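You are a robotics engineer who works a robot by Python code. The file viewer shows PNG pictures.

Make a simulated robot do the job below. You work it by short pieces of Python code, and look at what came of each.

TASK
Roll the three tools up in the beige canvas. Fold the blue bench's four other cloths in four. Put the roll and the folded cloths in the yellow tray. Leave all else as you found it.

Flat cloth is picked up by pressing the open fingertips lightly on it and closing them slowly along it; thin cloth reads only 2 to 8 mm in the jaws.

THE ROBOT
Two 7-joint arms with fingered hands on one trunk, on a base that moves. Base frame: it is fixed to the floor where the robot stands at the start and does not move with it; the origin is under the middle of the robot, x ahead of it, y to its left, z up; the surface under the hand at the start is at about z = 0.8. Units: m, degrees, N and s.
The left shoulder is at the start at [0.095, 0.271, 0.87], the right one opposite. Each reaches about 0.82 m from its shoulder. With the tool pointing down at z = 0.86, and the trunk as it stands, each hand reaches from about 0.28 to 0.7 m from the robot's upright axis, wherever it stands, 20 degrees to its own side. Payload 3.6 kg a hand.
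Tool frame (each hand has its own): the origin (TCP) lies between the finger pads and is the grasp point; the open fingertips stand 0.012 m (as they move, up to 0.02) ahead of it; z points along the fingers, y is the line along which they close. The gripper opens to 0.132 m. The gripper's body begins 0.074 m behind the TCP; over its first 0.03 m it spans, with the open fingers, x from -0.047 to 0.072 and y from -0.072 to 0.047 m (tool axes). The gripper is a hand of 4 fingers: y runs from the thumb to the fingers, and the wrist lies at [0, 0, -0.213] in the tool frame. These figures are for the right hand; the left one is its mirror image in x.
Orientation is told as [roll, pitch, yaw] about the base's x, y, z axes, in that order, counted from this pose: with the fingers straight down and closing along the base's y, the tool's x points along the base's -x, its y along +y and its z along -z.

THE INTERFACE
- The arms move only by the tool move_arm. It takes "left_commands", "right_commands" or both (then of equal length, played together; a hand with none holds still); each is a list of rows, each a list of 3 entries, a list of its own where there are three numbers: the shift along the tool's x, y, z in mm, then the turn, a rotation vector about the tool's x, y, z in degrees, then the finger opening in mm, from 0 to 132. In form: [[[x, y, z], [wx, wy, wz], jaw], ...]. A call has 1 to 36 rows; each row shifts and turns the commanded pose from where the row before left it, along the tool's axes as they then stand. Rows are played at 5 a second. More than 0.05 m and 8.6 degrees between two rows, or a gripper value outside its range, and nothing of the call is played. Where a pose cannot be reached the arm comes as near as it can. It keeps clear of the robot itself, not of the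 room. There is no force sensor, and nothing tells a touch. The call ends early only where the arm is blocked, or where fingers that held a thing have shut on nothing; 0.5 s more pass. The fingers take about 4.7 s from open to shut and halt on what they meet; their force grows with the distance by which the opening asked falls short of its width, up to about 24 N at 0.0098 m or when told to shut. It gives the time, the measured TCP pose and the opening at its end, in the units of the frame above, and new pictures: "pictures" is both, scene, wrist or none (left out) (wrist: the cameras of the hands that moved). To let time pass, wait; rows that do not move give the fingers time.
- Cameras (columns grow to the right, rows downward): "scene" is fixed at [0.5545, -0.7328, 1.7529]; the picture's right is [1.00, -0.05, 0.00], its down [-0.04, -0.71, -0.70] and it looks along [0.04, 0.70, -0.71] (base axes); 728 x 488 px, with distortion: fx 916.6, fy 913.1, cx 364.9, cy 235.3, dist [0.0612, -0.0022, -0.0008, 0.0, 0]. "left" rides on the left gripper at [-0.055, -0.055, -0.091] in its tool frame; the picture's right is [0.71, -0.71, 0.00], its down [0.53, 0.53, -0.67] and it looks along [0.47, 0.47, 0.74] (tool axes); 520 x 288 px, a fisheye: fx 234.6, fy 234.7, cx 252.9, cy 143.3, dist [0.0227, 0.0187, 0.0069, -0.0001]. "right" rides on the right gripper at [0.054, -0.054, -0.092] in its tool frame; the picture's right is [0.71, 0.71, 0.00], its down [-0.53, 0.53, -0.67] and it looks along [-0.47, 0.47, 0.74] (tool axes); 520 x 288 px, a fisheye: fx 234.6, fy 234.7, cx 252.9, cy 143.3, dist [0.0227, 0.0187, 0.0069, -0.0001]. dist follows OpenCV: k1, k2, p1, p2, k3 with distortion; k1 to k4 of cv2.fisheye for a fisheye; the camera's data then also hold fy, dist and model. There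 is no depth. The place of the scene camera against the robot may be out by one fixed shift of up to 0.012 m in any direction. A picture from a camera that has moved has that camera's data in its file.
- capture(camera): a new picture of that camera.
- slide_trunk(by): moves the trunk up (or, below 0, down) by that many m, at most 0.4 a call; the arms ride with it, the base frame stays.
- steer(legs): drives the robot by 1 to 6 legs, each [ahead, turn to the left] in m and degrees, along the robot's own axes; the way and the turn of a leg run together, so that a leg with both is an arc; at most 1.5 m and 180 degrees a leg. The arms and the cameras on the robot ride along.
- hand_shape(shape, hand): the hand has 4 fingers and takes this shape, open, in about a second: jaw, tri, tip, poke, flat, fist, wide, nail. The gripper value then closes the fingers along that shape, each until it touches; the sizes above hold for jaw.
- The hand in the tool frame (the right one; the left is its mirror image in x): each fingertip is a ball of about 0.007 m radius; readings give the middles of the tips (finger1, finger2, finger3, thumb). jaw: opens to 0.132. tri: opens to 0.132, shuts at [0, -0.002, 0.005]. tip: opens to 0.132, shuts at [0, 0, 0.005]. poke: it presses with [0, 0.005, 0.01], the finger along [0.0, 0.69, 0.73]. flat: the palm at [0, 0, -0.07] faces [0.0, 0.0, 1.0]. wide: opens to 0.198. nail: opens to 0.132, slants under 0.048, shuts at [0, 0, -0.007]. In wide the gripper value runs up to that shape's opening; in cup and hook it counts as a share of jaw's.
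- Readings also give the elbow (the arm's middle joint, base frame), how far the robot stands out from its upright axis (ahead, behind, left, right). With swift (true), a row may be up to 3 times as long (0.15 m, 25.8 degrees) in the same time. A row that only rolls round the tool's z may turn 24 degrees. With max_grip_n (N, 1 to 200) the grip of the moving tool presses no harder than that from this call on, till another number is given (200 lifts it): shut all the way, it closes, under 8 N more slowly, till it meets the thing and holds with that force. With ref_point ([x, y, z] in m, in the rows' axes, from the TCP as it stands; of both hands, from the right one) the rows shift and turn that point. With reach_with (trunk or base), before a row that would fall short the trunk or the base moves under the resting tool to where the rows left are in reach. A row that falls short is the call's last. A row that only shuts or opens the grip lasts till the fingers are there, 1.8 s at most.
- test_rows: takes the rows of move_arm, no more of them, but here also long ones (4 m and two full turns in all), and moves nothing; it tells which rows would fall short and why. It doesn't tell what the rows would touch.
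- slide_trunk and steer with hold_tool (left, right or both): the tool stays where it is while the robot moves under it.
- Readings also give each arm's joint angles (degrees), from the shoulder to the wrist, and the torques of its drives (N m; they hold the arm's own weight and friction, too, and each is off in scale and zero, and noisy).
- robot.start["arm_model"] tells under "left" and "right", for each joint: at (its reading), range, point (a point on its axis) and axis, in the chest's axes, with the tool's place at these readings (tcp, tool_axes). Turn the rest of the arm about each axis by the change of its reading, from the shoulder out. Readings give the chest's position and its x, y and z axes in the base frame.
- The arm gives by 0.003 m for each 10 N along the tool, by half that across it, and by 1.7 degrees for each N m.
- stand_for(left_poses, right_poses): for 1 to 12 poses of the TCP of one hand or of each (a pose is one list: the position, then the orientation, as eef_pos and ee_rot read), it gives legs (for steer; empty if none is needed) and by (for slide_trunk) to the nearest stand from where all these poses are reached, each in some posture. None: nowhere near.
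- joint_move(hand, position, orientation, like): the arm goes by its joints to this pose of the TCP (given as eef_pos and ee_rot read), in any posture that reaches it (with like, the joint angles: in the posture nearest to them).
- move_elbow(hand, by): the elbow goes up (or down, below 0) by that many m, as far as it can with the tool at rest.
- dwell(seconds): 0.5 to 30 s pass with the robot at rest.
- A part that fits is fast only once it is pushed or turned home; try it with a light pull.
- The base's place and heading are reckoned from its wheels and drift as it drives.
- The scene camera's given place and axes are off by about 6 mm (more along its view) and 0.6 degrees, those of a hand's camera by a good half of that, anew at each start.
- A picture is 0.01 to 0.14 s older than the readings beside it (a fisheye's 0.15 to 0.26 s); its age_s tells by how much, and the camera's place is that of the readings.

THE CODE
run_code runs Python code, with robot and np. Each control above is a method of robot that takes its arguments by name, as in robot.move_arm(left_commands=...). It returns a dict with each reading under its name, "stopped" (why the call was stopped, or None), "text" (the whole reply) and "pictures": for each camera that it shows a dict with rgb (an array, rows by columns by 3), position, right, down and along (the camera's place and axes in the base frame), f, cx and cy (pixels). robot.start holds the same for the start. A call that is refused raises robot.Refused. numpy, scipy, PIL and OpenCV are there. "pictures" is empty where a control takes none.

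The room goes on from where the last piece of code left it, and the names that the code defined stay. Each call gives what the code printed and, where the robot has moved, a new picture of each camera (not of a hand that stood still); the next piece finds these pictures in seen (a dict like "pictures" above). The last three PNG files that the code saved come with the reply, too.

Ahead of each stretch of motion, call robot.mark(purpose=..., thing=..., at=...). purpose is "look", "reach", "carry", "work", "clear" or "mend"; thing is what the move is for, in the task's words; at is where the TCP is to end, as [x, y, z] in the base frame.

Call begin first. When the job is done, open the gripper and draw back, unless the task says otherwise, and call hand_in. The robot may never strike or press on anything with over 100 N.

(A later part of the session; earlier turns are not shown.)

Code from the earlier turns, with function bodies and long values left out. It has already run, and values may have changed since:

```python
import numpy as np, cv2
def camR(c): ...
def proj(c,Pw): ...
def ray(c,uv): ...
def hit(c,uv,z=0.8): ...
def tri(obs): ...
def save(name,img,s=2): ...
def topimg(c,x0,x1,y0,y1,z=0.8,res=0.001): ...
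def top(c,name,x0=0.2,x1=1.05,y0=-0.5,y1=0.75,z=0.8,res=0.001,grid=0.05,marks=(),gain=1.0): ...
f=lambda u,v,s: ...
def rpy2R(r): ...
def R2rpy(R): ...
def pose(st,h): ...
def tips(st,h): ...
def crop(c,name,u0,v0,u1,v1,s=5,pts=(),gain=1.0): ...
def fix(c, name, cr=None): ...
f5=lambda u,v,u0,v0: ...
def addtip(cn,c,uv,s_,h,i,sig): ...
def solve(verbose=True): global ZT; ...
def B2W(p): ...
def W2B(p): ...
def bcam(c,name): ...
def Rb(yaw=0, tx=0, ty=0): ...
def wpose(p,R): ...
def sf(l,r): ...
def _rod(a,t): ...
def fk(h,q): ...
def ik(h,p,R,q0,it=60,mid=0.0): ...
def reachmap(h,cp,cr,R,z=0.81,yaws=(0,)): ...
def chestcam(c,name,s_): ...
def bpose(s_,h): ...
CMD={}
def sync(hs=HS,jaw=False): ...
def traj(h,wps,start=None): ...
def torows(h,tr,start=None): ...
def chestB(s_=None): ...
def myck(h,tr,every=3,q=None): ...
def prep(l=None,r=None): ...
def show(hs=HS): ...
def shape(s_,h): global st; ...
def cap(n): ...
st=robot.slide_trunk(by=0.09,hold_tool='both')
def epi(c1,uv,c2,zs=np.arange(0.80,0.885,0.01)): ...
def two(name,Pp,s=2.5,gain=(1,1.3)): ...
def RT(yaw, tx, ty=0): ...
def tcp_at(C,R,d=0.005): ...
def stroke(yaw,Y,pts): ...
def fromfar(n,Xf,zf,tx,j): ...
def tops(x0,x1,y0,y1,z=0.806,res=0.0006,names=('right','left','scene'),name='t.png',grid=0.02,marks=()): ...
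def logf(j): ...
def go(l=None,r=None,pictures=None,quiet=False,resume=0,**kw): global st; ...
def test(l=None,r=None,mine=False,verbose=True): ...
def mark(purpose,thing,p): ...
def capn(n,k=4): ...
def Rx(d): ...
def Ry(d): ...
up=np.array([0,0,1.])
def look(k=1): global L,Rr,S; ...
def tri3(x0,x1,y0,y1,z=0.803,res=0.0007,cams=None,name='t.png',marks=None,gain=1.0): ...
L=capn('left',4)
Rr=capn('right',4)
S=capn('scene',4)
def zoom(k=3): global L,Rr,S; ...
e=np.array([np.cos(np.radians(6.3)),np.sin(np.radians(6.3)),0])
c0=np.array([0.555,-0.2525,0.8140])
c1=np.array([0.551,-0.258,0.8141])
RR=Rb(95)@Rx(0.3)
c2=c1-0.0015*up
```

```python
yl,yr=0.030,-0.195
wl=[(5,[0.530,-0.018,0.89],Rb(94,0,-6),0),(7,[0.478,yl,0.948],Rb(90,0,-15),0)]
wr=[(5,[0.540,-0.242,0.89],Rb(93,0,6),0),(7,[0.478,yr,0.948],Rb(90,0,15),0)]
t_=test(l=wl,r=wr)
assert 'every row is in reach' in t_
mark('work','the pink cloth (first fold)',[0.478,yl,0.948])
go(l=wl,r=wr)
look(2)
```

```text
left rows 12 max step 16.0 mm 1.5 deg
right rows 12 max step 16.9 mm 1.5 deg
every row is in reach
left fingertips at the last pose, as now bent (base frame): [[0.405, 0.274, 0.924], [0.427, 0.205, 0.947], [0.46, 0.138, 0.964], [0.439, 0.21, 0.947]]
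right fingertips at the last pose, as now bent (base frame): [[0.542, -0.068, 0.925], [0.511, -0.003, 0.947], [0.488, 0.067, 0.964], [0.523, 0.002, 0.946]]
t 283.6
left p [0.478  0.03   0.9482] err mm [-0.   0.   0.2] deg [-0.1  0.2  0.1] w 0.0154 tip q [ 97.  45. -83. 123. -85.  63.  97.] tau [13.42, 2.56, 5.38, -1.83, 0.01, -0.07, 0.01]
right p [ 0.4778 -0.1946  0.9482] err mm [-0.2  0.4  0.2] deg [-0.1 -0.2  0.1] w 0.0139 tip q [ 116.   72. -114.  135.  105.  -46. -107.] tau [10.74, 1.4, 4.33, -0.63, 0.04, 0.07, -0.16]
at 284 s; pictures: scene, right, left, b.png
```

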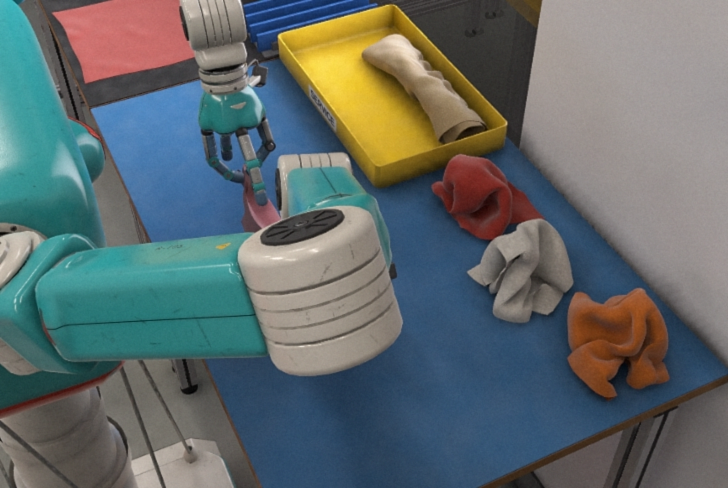

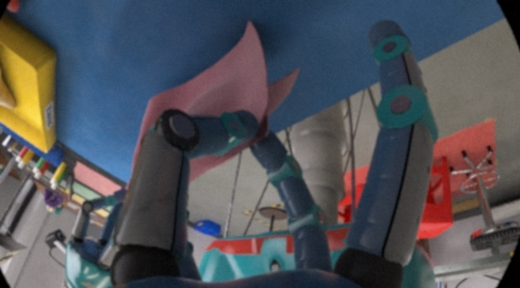

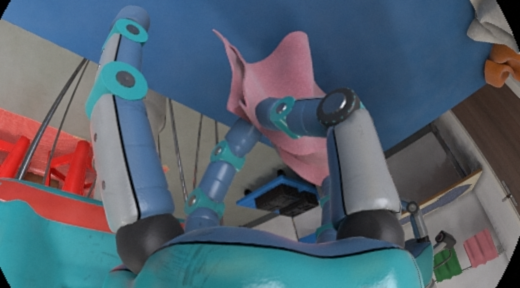

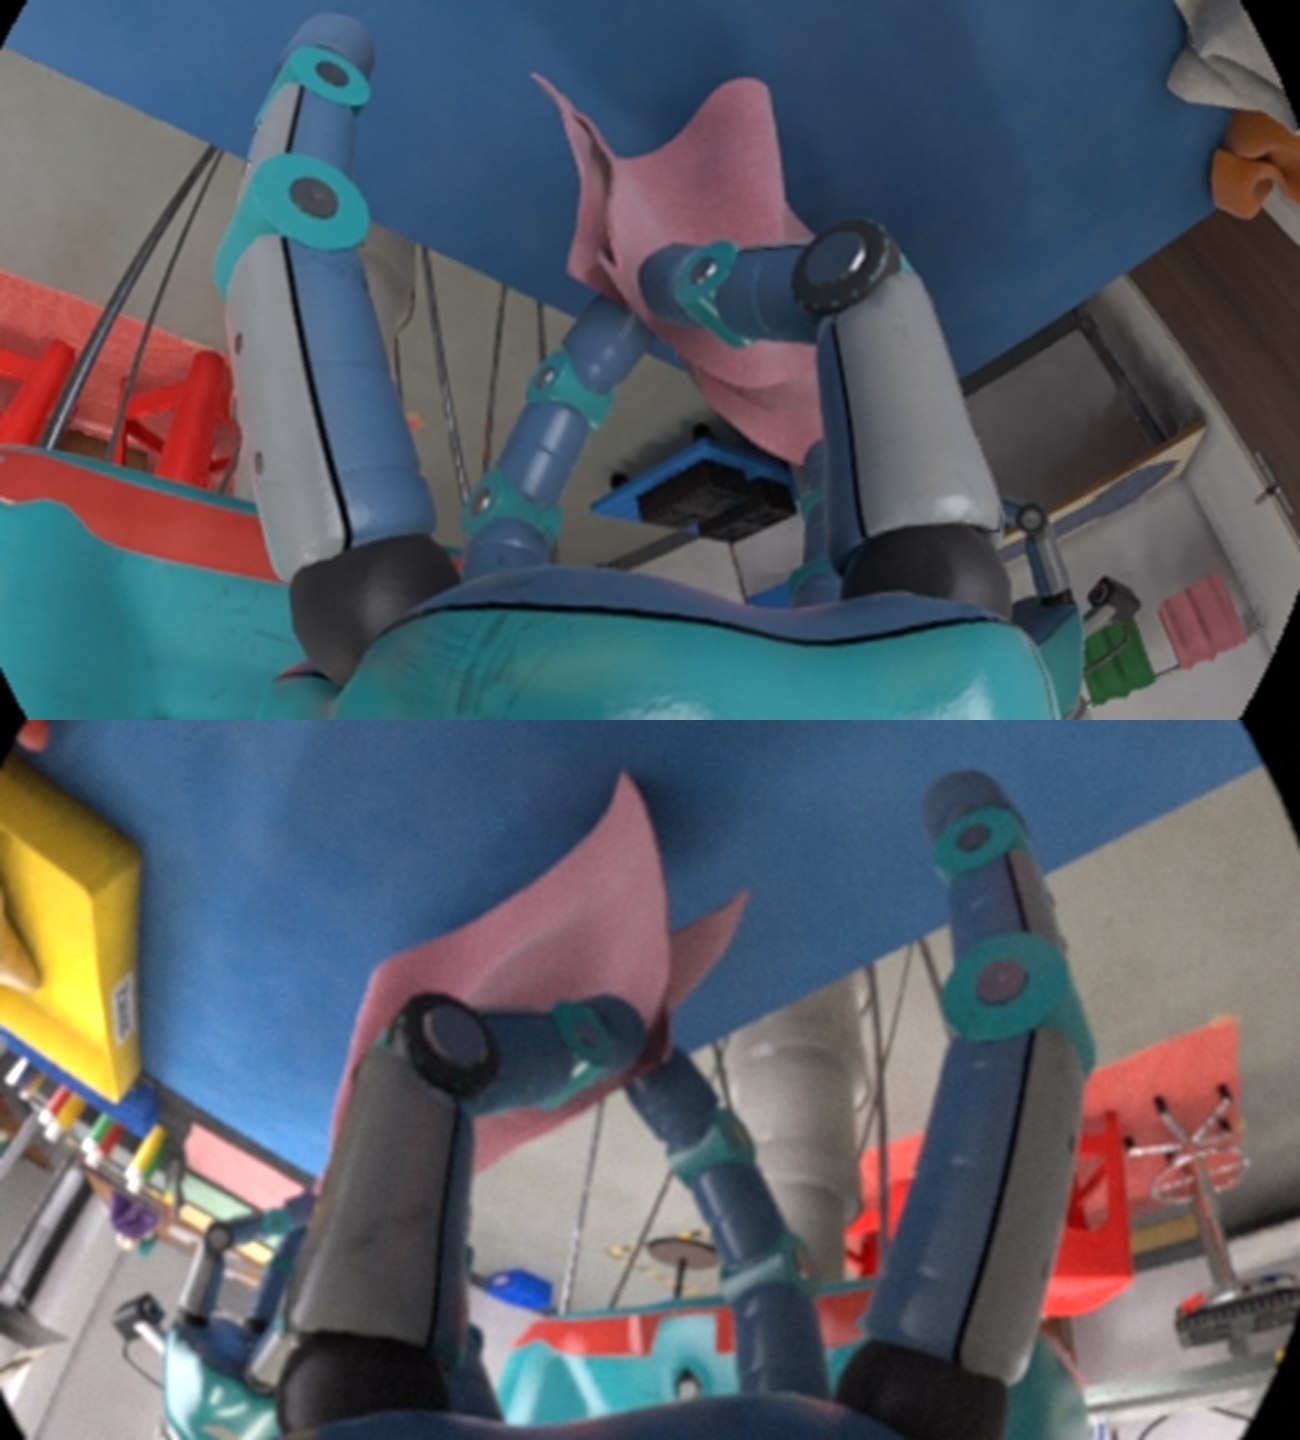

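```python
wl=[(4,[0.505,0.032,0.930],Rb(90,0,-9),0),(7,[0.575,0.033,0.868],Rb(90,0,-5),0)]
wr=[(4,[0.505,-0.196,0.930],Rb(90,0,9),0),(7,[0.575,-0.197,0.868],Rb(90,0,5),0)]
mark('work','the pink cloth (first fold)',[0.62,0.033,0.83])
go(l=wl,r=wr)
look(2)
```

```text
t 286.9
left p [0.5757 0.033  0.8678] err mm [ 0.7 -0.  -0.2] deg [-0.2 -0.2 -0.1] w 0.0154 tip q [ 92.  33. -90.  97. -86.  68.  80.] tau [15.12, 3.36, 5.51, -0.99, -0.15, -0.05, 0.1]
right p [ 0.5749 -0.1965  0.8677] err mm [-0.1  0.5 -0.3] deg [-0.  -0.1 -0. ] w 0.0139 tip q [ 106.   53. -117.  110.  104.  -48. -114.] tau [13.77, 4.16, 4.56, -0.96, 0.02, -0.11, -0.14]
at 287 s; pictures: scene, right, left, b.png
```

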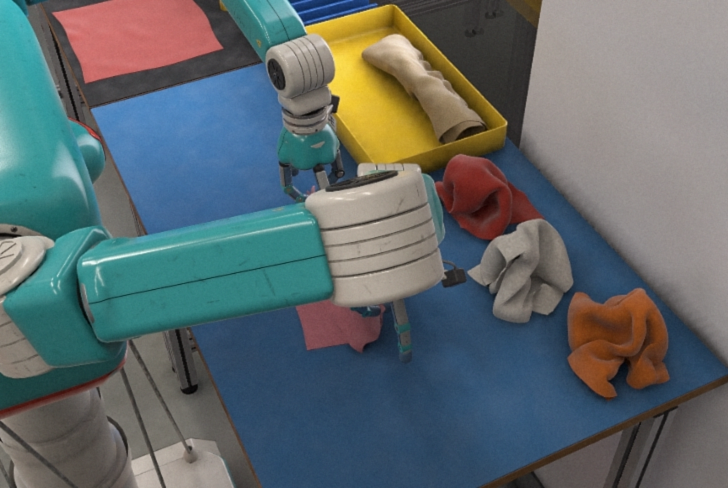

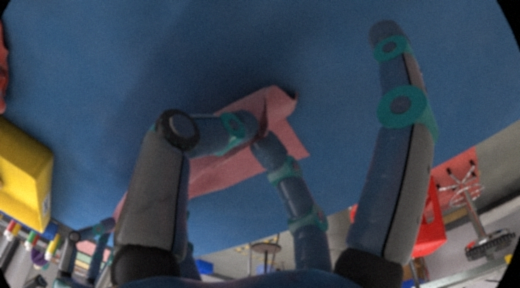

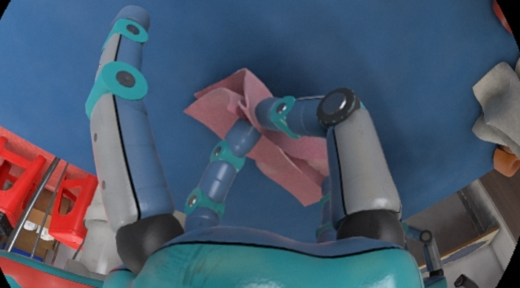

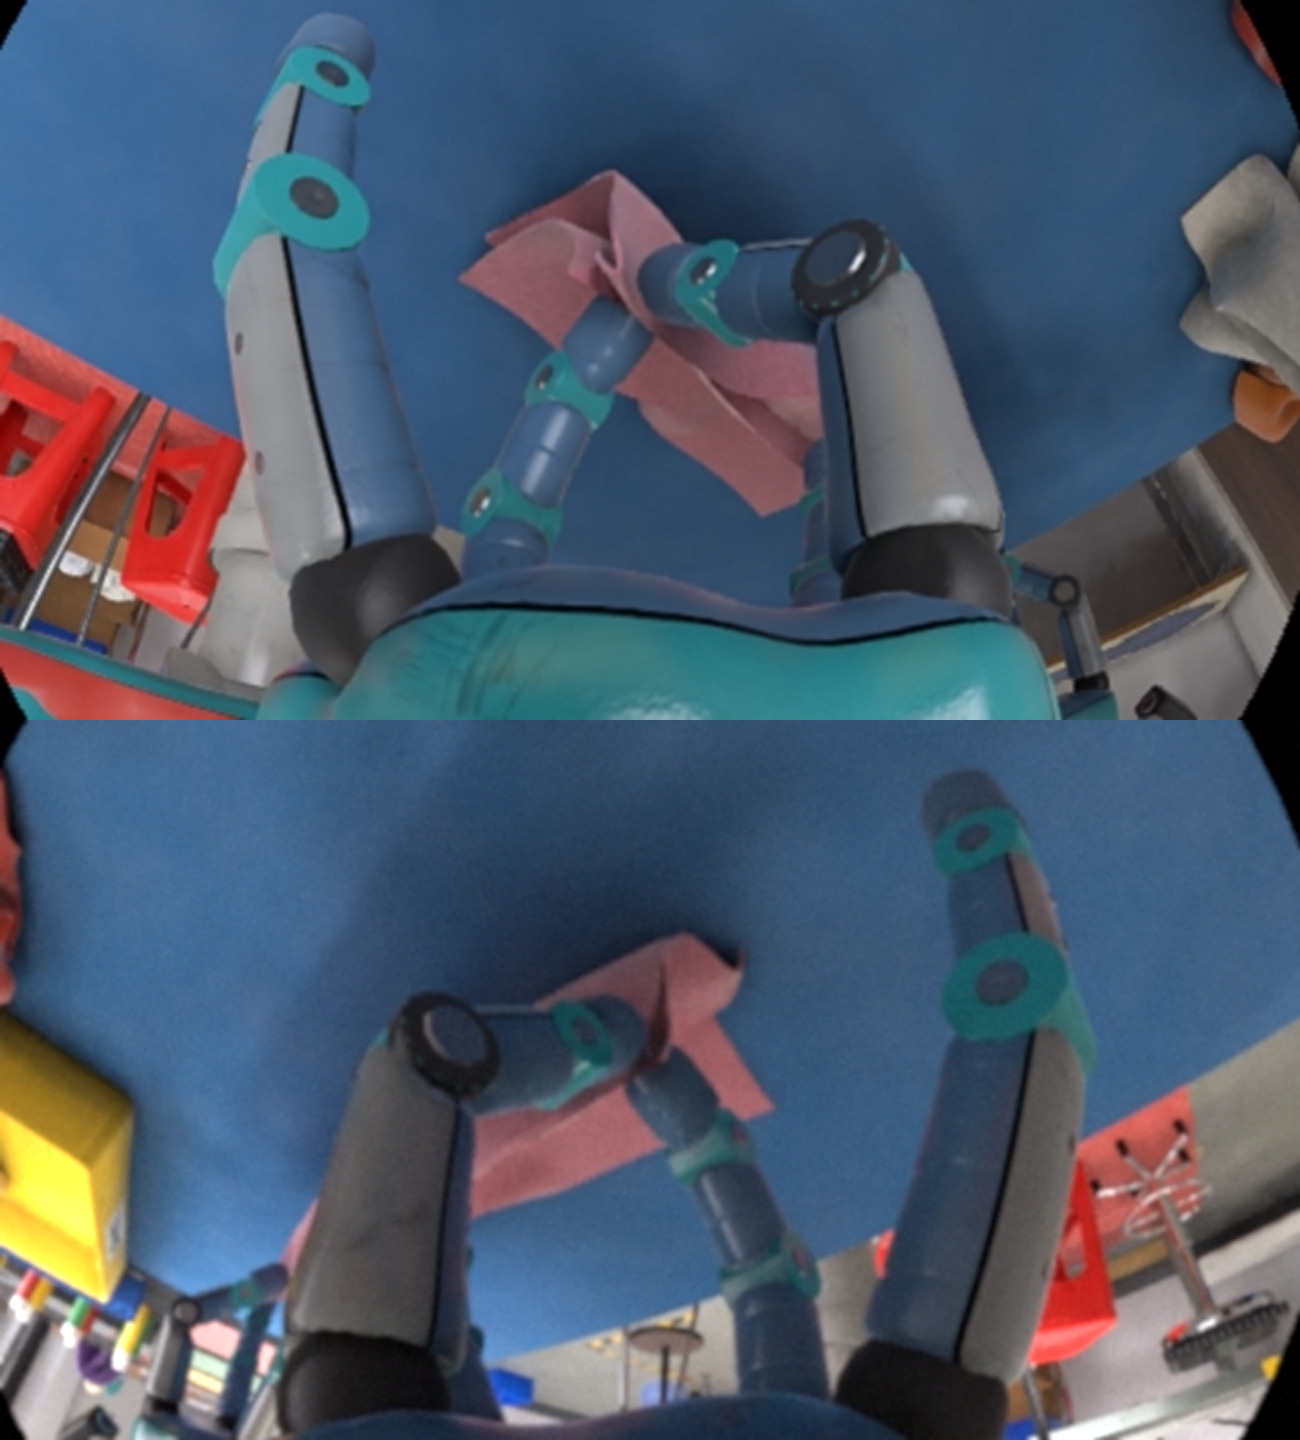

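```python
zoom(4); crop(S,'a.png',285,290,425,370,10,gain=1.5)
print(tri([(S,(306.5,349)),(Rr,(773/2.5,(1107-720)/2.5))]))
print(tri([(S,(361,351)),(Rr,(741/2.5,(965-720)/2.5))]))
print(hit(L,(460/2.5,278/2.5),0.803),hit(L,(487/2.5,238/2.5),0.803),hit(L,(763/2.5,516/2.5),0.803))
```

```text
(array([ 0.4812, -0.1702,  0.7995]), [0.00047529007407879335, 0.0004759239531218625])
(array([ 0.5431, -0.2036,  0.802 ]), [0.0008546114562664268, 0.0008552147813650689])
[0.5108 0.0449 0.803 ] [0.5296 0.0475 0.803 ] [ 0.4813 -0.1718  0.803 ]
at 287 s; pictures: b.png, a.png
```

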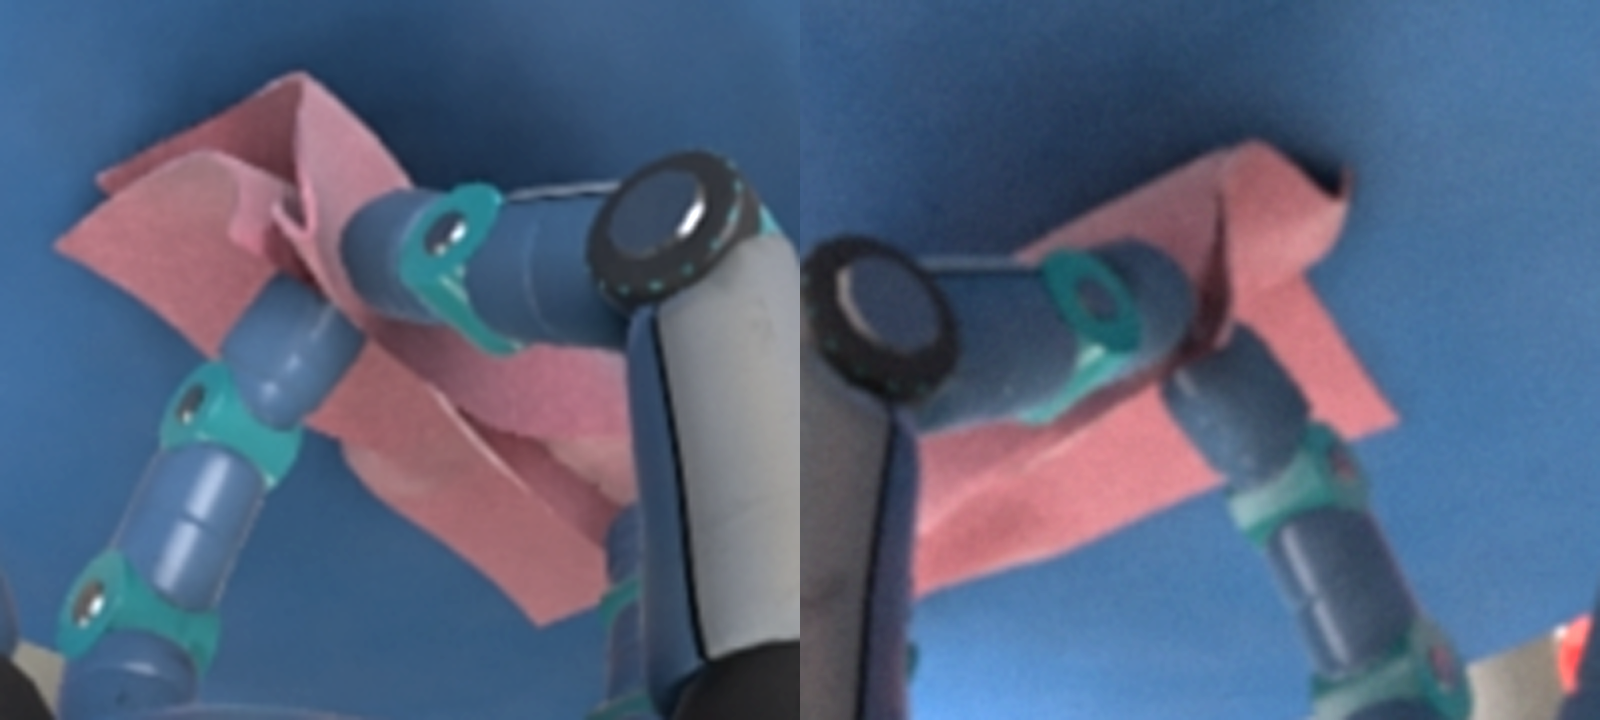

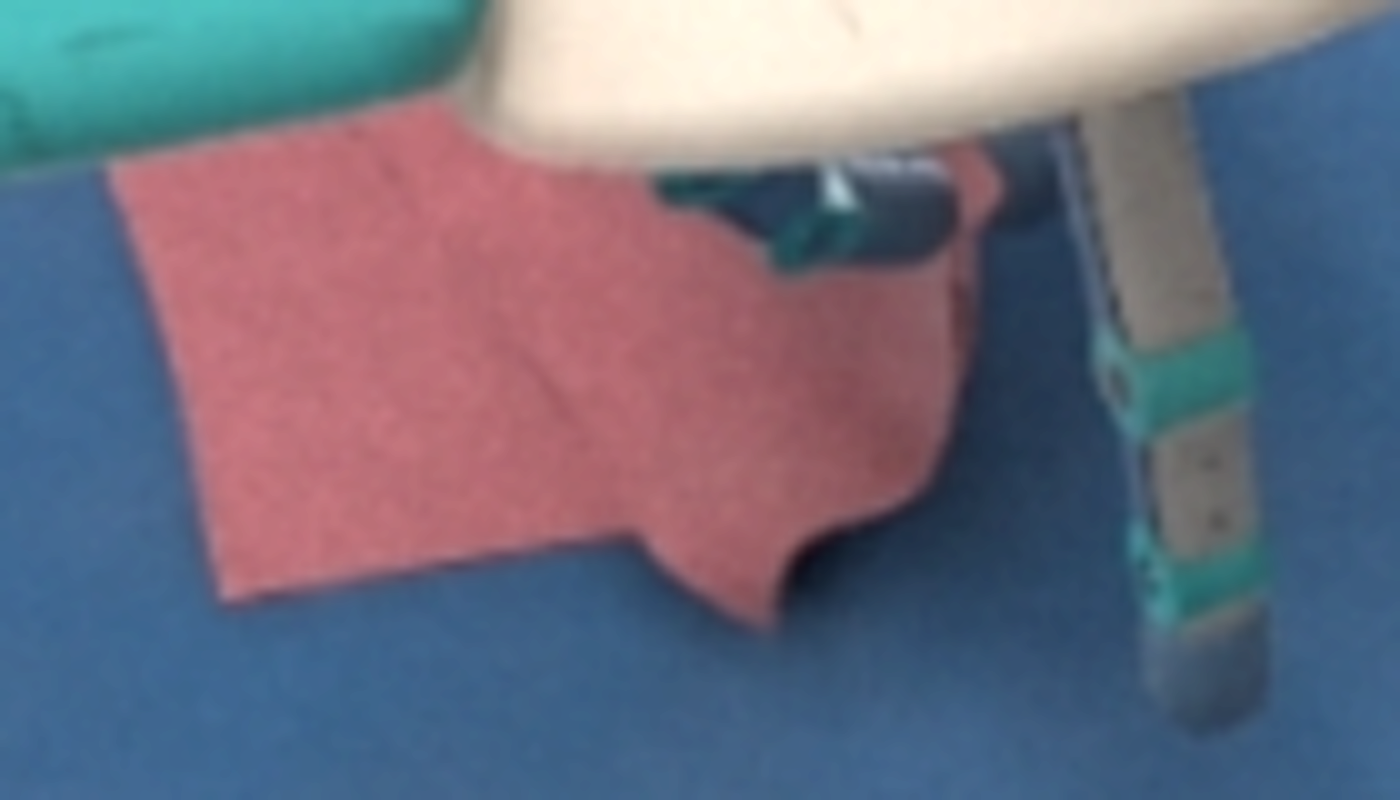

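```python
wl=[(7,[0.622,0.033,0.826],Rb(90,0,-1),0)]
wr=[(7,[0.626,-0.197,0.826],Rb(90,0,1),0)]
go(l=wl,r=wr)
zoom(2); crop(S,'a.png',285,270,485,390,7,gain=1.5)
```

```text
t 288.9
left p [0.6218 0.0334 0.826 ] err mm [-0.2  0.4  0. ] deg [-0.1 -0.2 -0.1] w 0.0154 tip q [ 89.  26. -93.  80. -86.  69.  71.] tau [15.3, 4.08, 4.77, -1.51, -0.29, 0.04, 0.09]
right p [ 0.626  -0.1969  0.8263] err mm [0.  0.1 0.3] deg [-0.1 -0.2 -0.1] w 0.0139 tip q [ 101.   44. -117.   94.  106.  -51. -120.] tau [14.68, 4.71, 4.32, -0.87, -0.22, -0.09, -0.08]
at 289 s; pictures: scene, right, left, b.png, a.png
```

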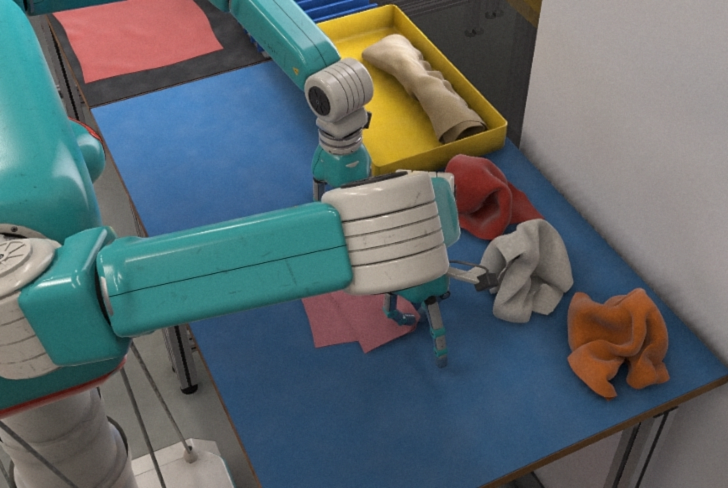

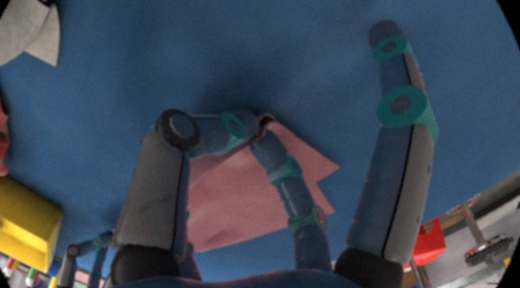

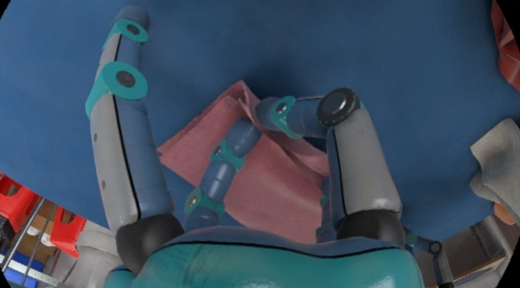

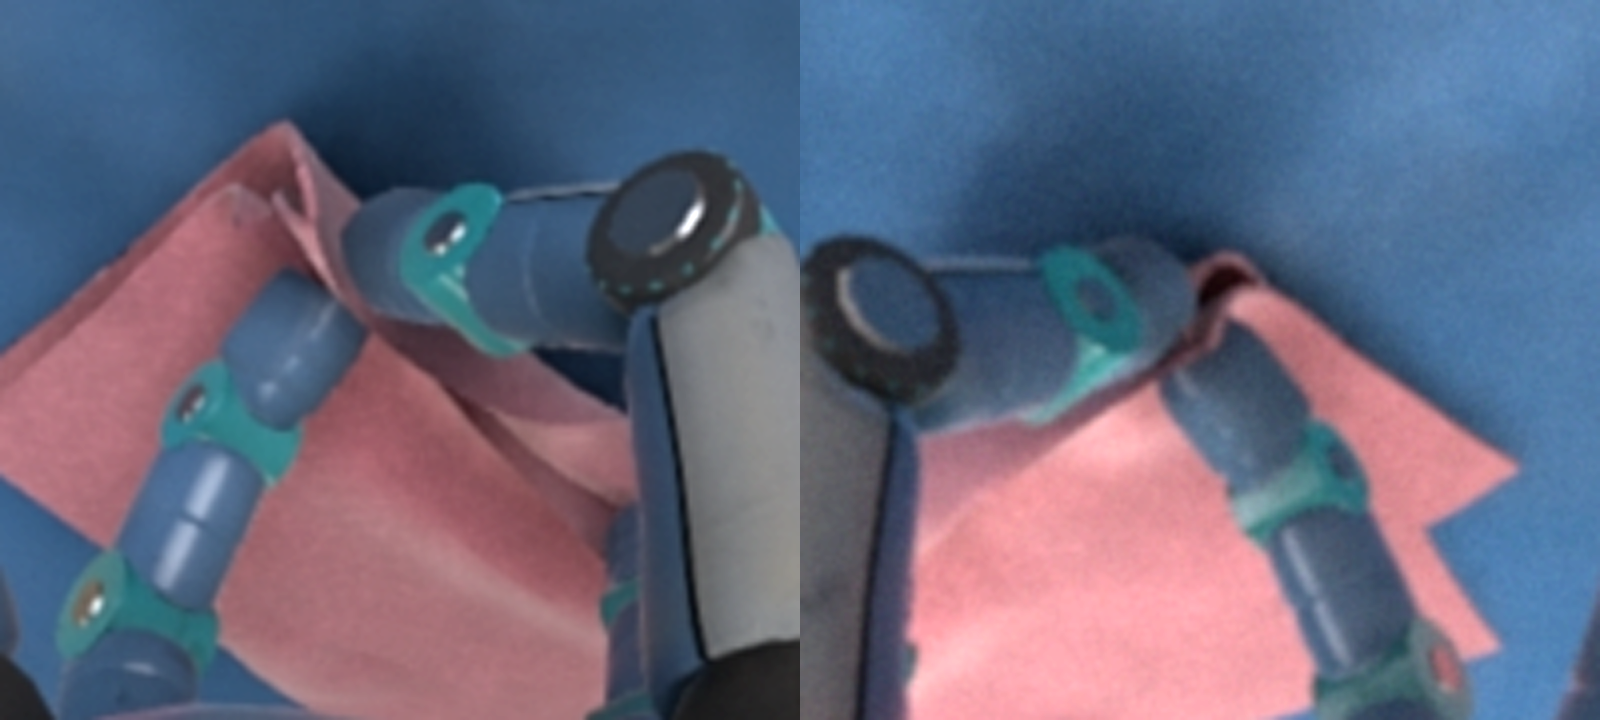

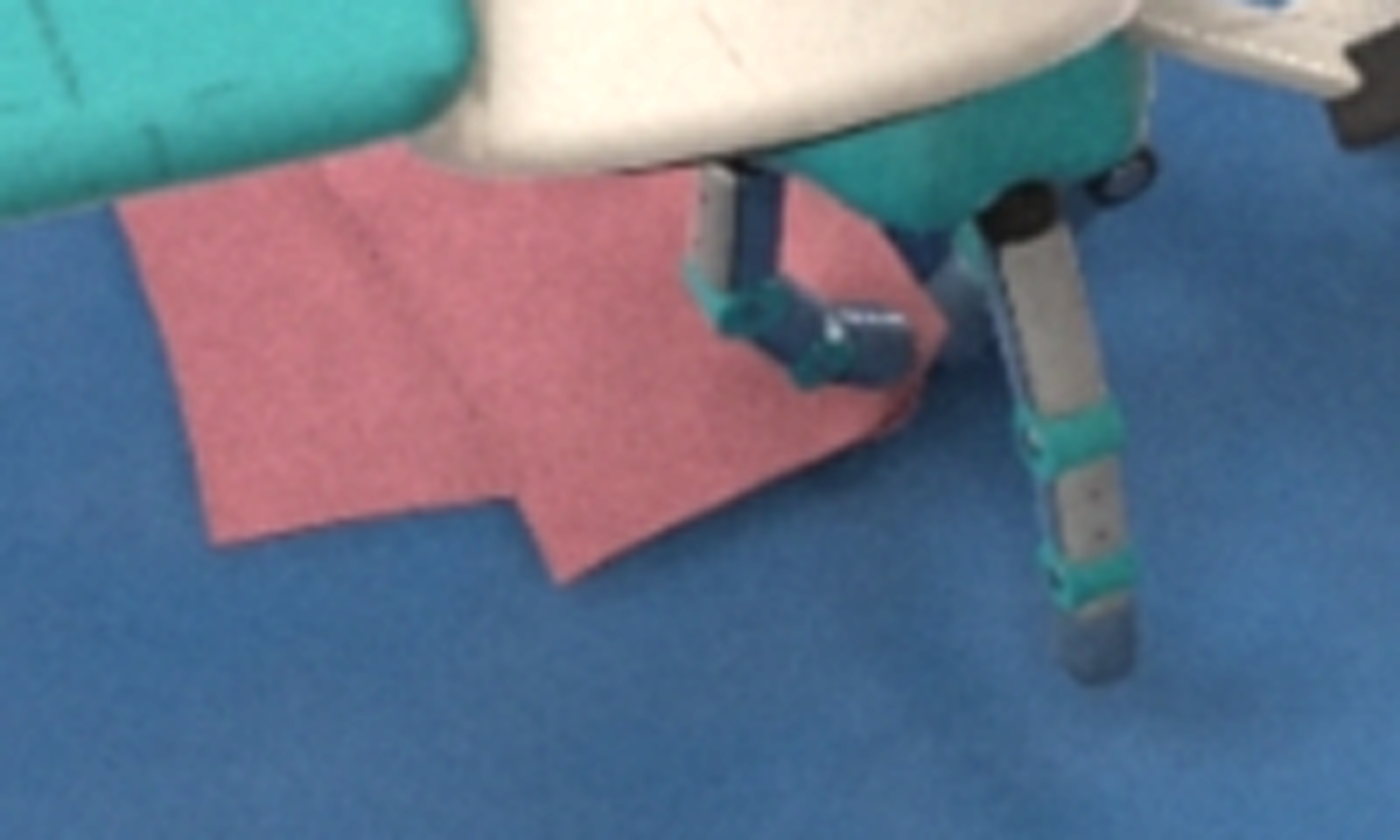

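```python
mark('clear','the pink cloth',[0.60,0.05,0.93])
wl=[(6,[0.622,0.033,0.832],Rb(90),36),(3,[0.620,0.036,0.855],Rb(90),46),(6,[0.60,0.05,0.93],Rb(90),50)]
wr=[(6,[0.626,-0.197,0.832],Rb(90),36),(3,[0.624,-0.200,0.855],Rb(90),46),(6,[0.60,-0.215,0.93],Rb(90),50)]
go(l=wl,r=wr,resume=3)
look(2); tri3(0.44,0.70,-0.26,0.10,res=0.0006,marks=[],gain=1.3)
```

```text
t 292.3
left p [0.6007 0.0503 0.9303] err mm [0.7 0.3 0.3] deg [-0.  -0.1 -0.1] w 0.0495 tip q [ 99.  34. -89.  92. -79.  77.  74.] tau [15.46, 3.6, 5.43, -2.17, -0.03, 0.05, 0.03]
right p [ 0.5994 -0.2147  0.93  ] err mm [-0.6  0.3 -0. ] deg [-0.1 -0.1 -0.1] w 0.0491 tip q [ 112.   55. -114.  105.  111.  -60. -120.] tau [13.81, 2.73, 4.64, -1.27, -0.05, -0.09, -0.13]
at 292 s; pictures: scene, right, left, b.png, t.png
```

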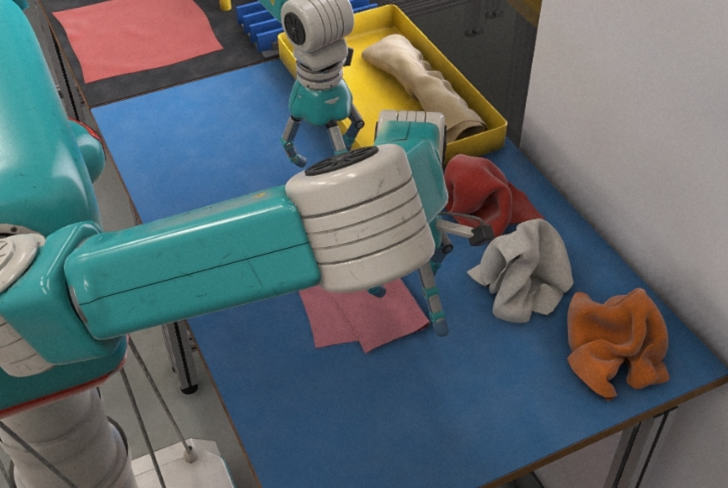

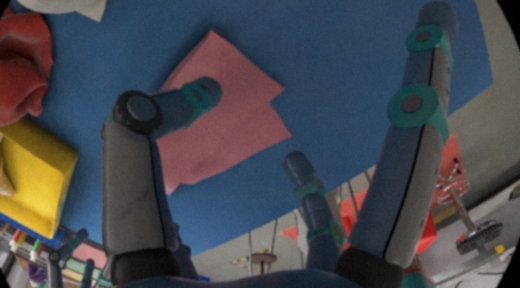

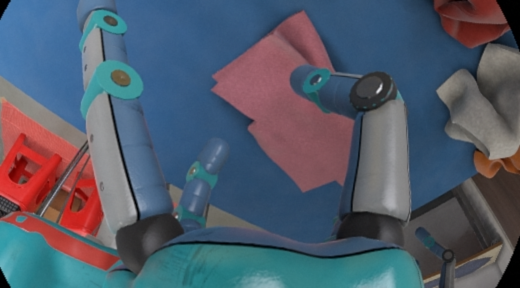

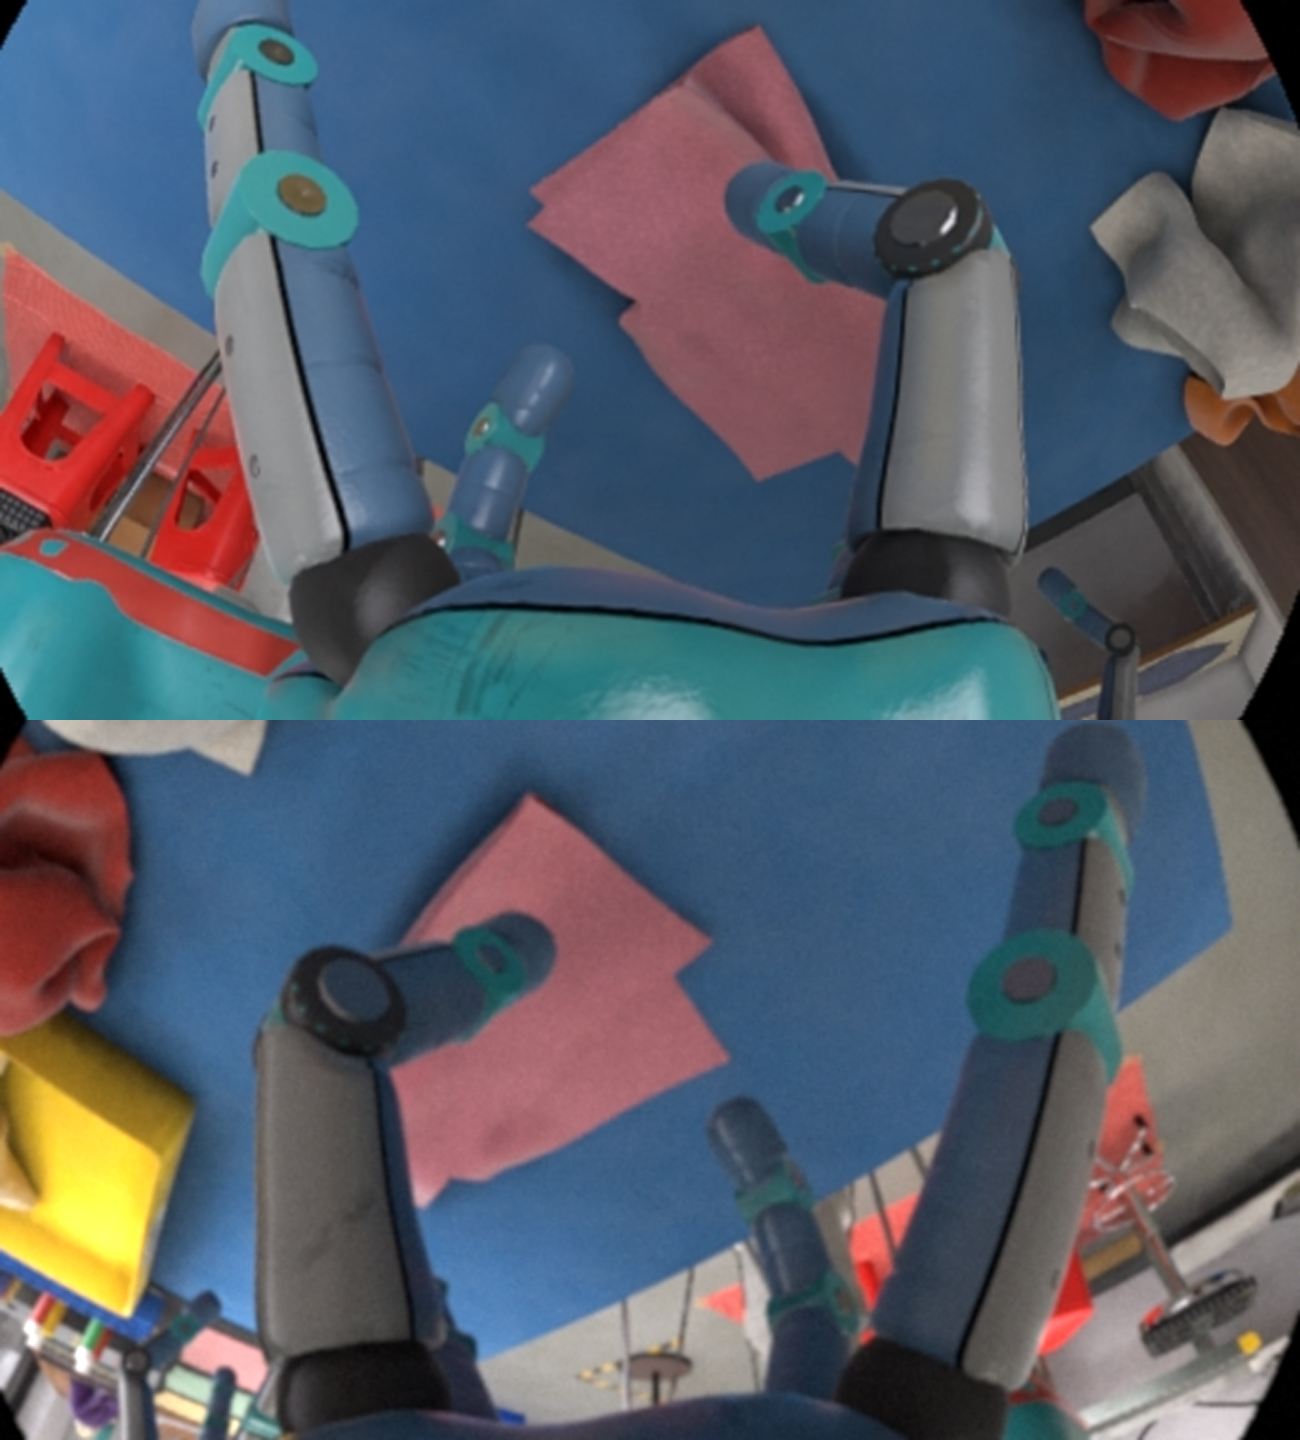

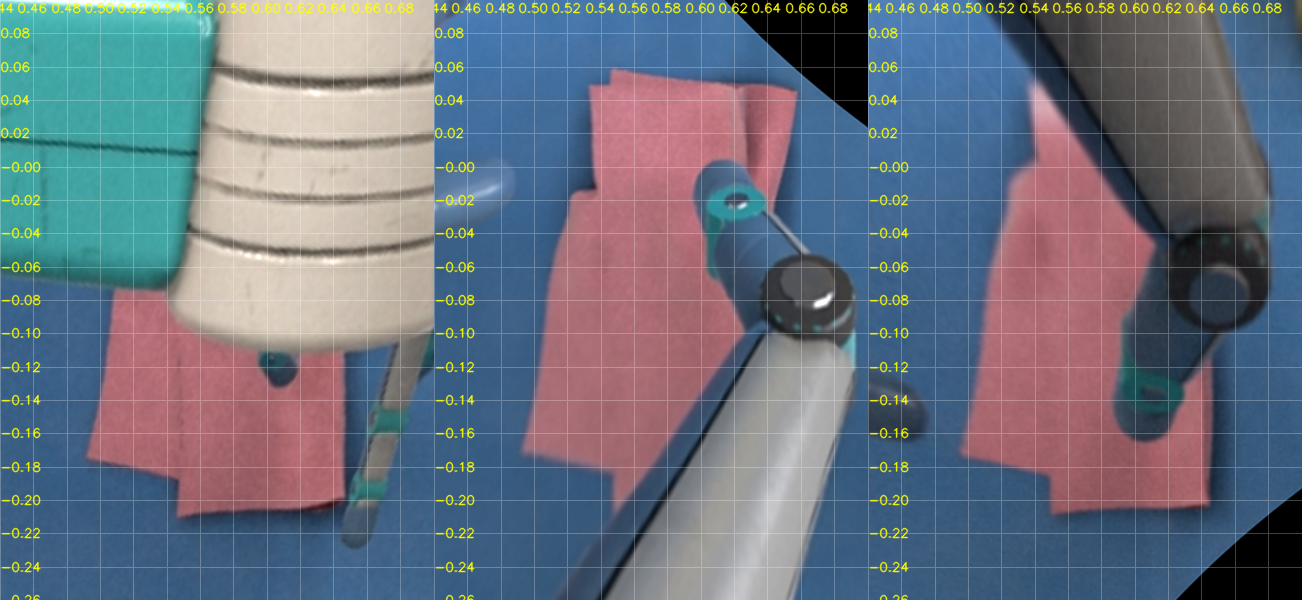

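```python
def f2(C,R,w): return np.array(C,float)-R@np.array([0,w/2000+0.007,0.005])
def th(C,R,w): return np.array(C,float)-R@np.array([0,-(w/2000+0.007),0.005])
RA=Rb(90)@Rx(15)
A0=np.array([0.509,-0.160,0.8088]); A1=np.array([0.529,-0.184,0.8088])
wr=[(7,f2(A0+[0.004,-0.002,0.022],RA,50),RA,50),(4,f2(A0,RA,50),RA,50)]
t_=test(r=wr); assert 'every row is in reach' in t_
mark('mend','the pink cloth',f2(A1,RA,50))
go(r=wr)
print(np.round(W2B(tips(st,'right')),4))
go(r=[(8,f2(A1,RA,50),RA,50)])
look(2); tri3(0.44,0.70,-0.26,0.10,res=0.0006,marks=[],gain=1.3)
```

```text
right rows 11 max step 21.1 mm 2.5 deg
every row is in reach
right fingertips at the last pose, as now bent (base frame): [[0.592, -0.036, 0.83], [0.532, 0.042, 0.808], [0.521, 0.141, 0.83], [0.589, 0.065, 0.826]]
t 294.8
right p [ 0.5384 -0.16    0.8225] err mm [-0.3 -0.   0.6] deg [-0.2  0.2 -0. ] w 0.0493 tip q [ 106.   41. -122.  123.   65.  -49.  -67.] tau [12.65, 3.21, 3.8, -0.01, -0.17, 0.1, -0.14]
[[ 0.5362 -0.2549  0.8309]
 [ 0.5107 -0.1598  0.8104]
 [ 0.5362 -0.0648  0.8301]
 [ 0.5705 -0.1607  0.8253]]
t 296.7
right p [ 0.5576 -0.1836  0.8224] err mm [-1.   0.4  0.5] deg [-0.1  0.3 -0.1] w 0.0499 tip q [ 107.   44. -124.  121.   66.  -45.  -73.] tau [12.83, 4.57, 2.47, -0.68, -0.24, -0.5, -0.23]
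at 297 s; pictures: scene, right, b.png, t.png
```

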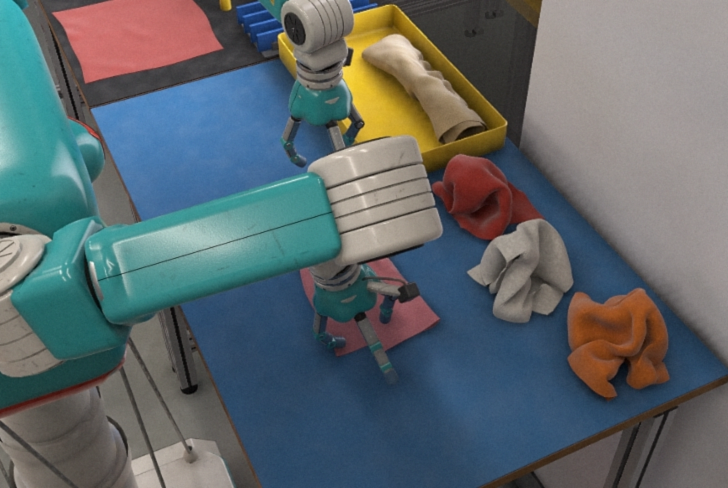

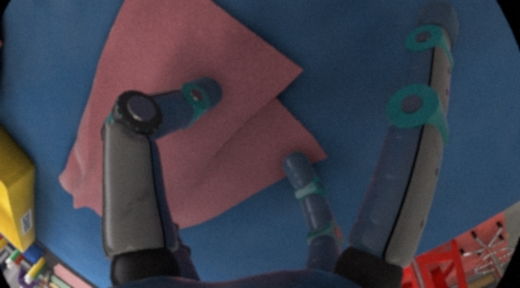

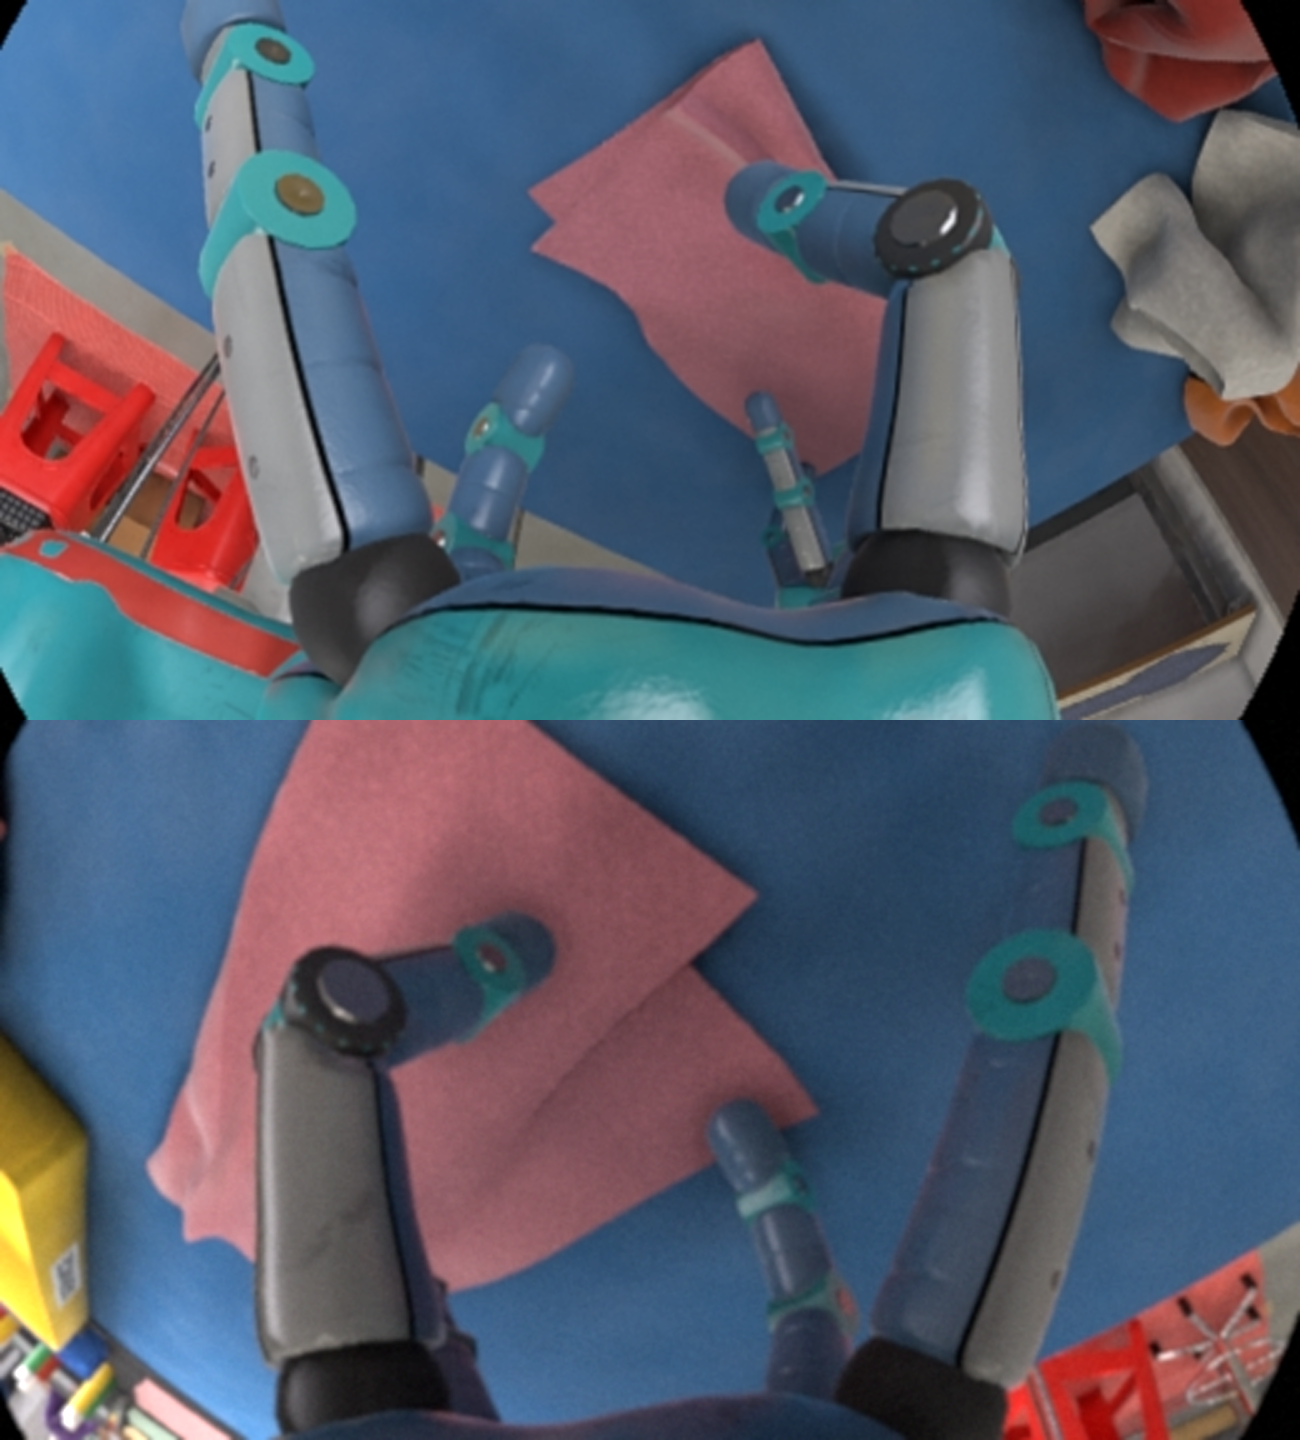

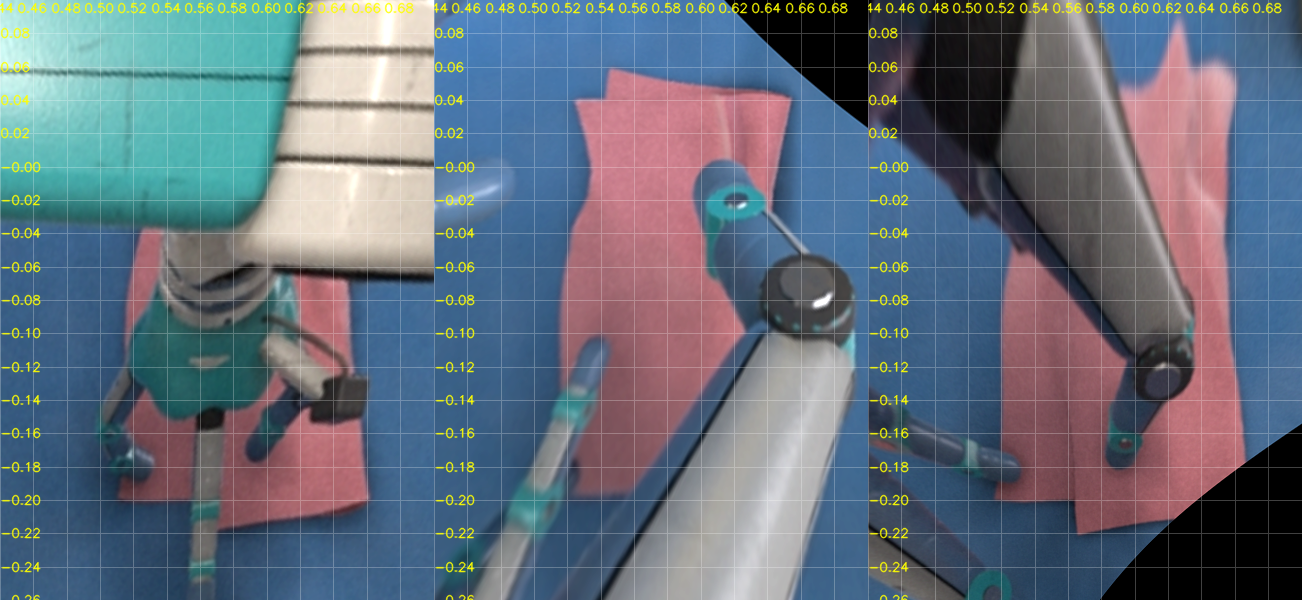

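```python
B0=np.array([0.578,-0.2075,0.8090]); B1=np.array([0.528,-0.190,0.8096])
mark('mend','the pink cloth',f2(B1,RA,50))
wr=[(3,f2(A1+[0,0,0.02],RA,50),RA,50),(5,f2(B0+[0,0,0.02],RA,50),RA,50),(4,f2(B0,RA,50),RA,50)]
go(r=wr)
Rr0=cap('right')
go(r=[(12,f2(B1,RA,50),RA,50)])
look(2); tri3(0.44,0.70,-0.26,0.10,res=0.0006,marks=[],gain=1.3)
```

```text
t 299.6
right p [ 0.6069 -0.2074  0.8228] err mm [-0.7  0.1  0.7] deg [-0.2  0.3 -0.1] w 0.0497 tip q [ 106.   46. -126.  111.   74.  -41.  -87.] tau [13.55, 3.53, 3.62, -0.69, -0.2, 0.12, -0.1]
t 302.5
right p [ 0.5573 -0.1902  0.8227] err mm [-0.3 -0.2 -0. ] deg [-0.2  0.2 -0. ] w 0.0493 tip q [ 107.   45. -125.  121.   66.  -45.  -73.] tau [12.73, 3.72, 3.52, 0.84, -0.14, 0.2, -0.08]
at 302 s; pictures: scene, right, b.png, t.png
```

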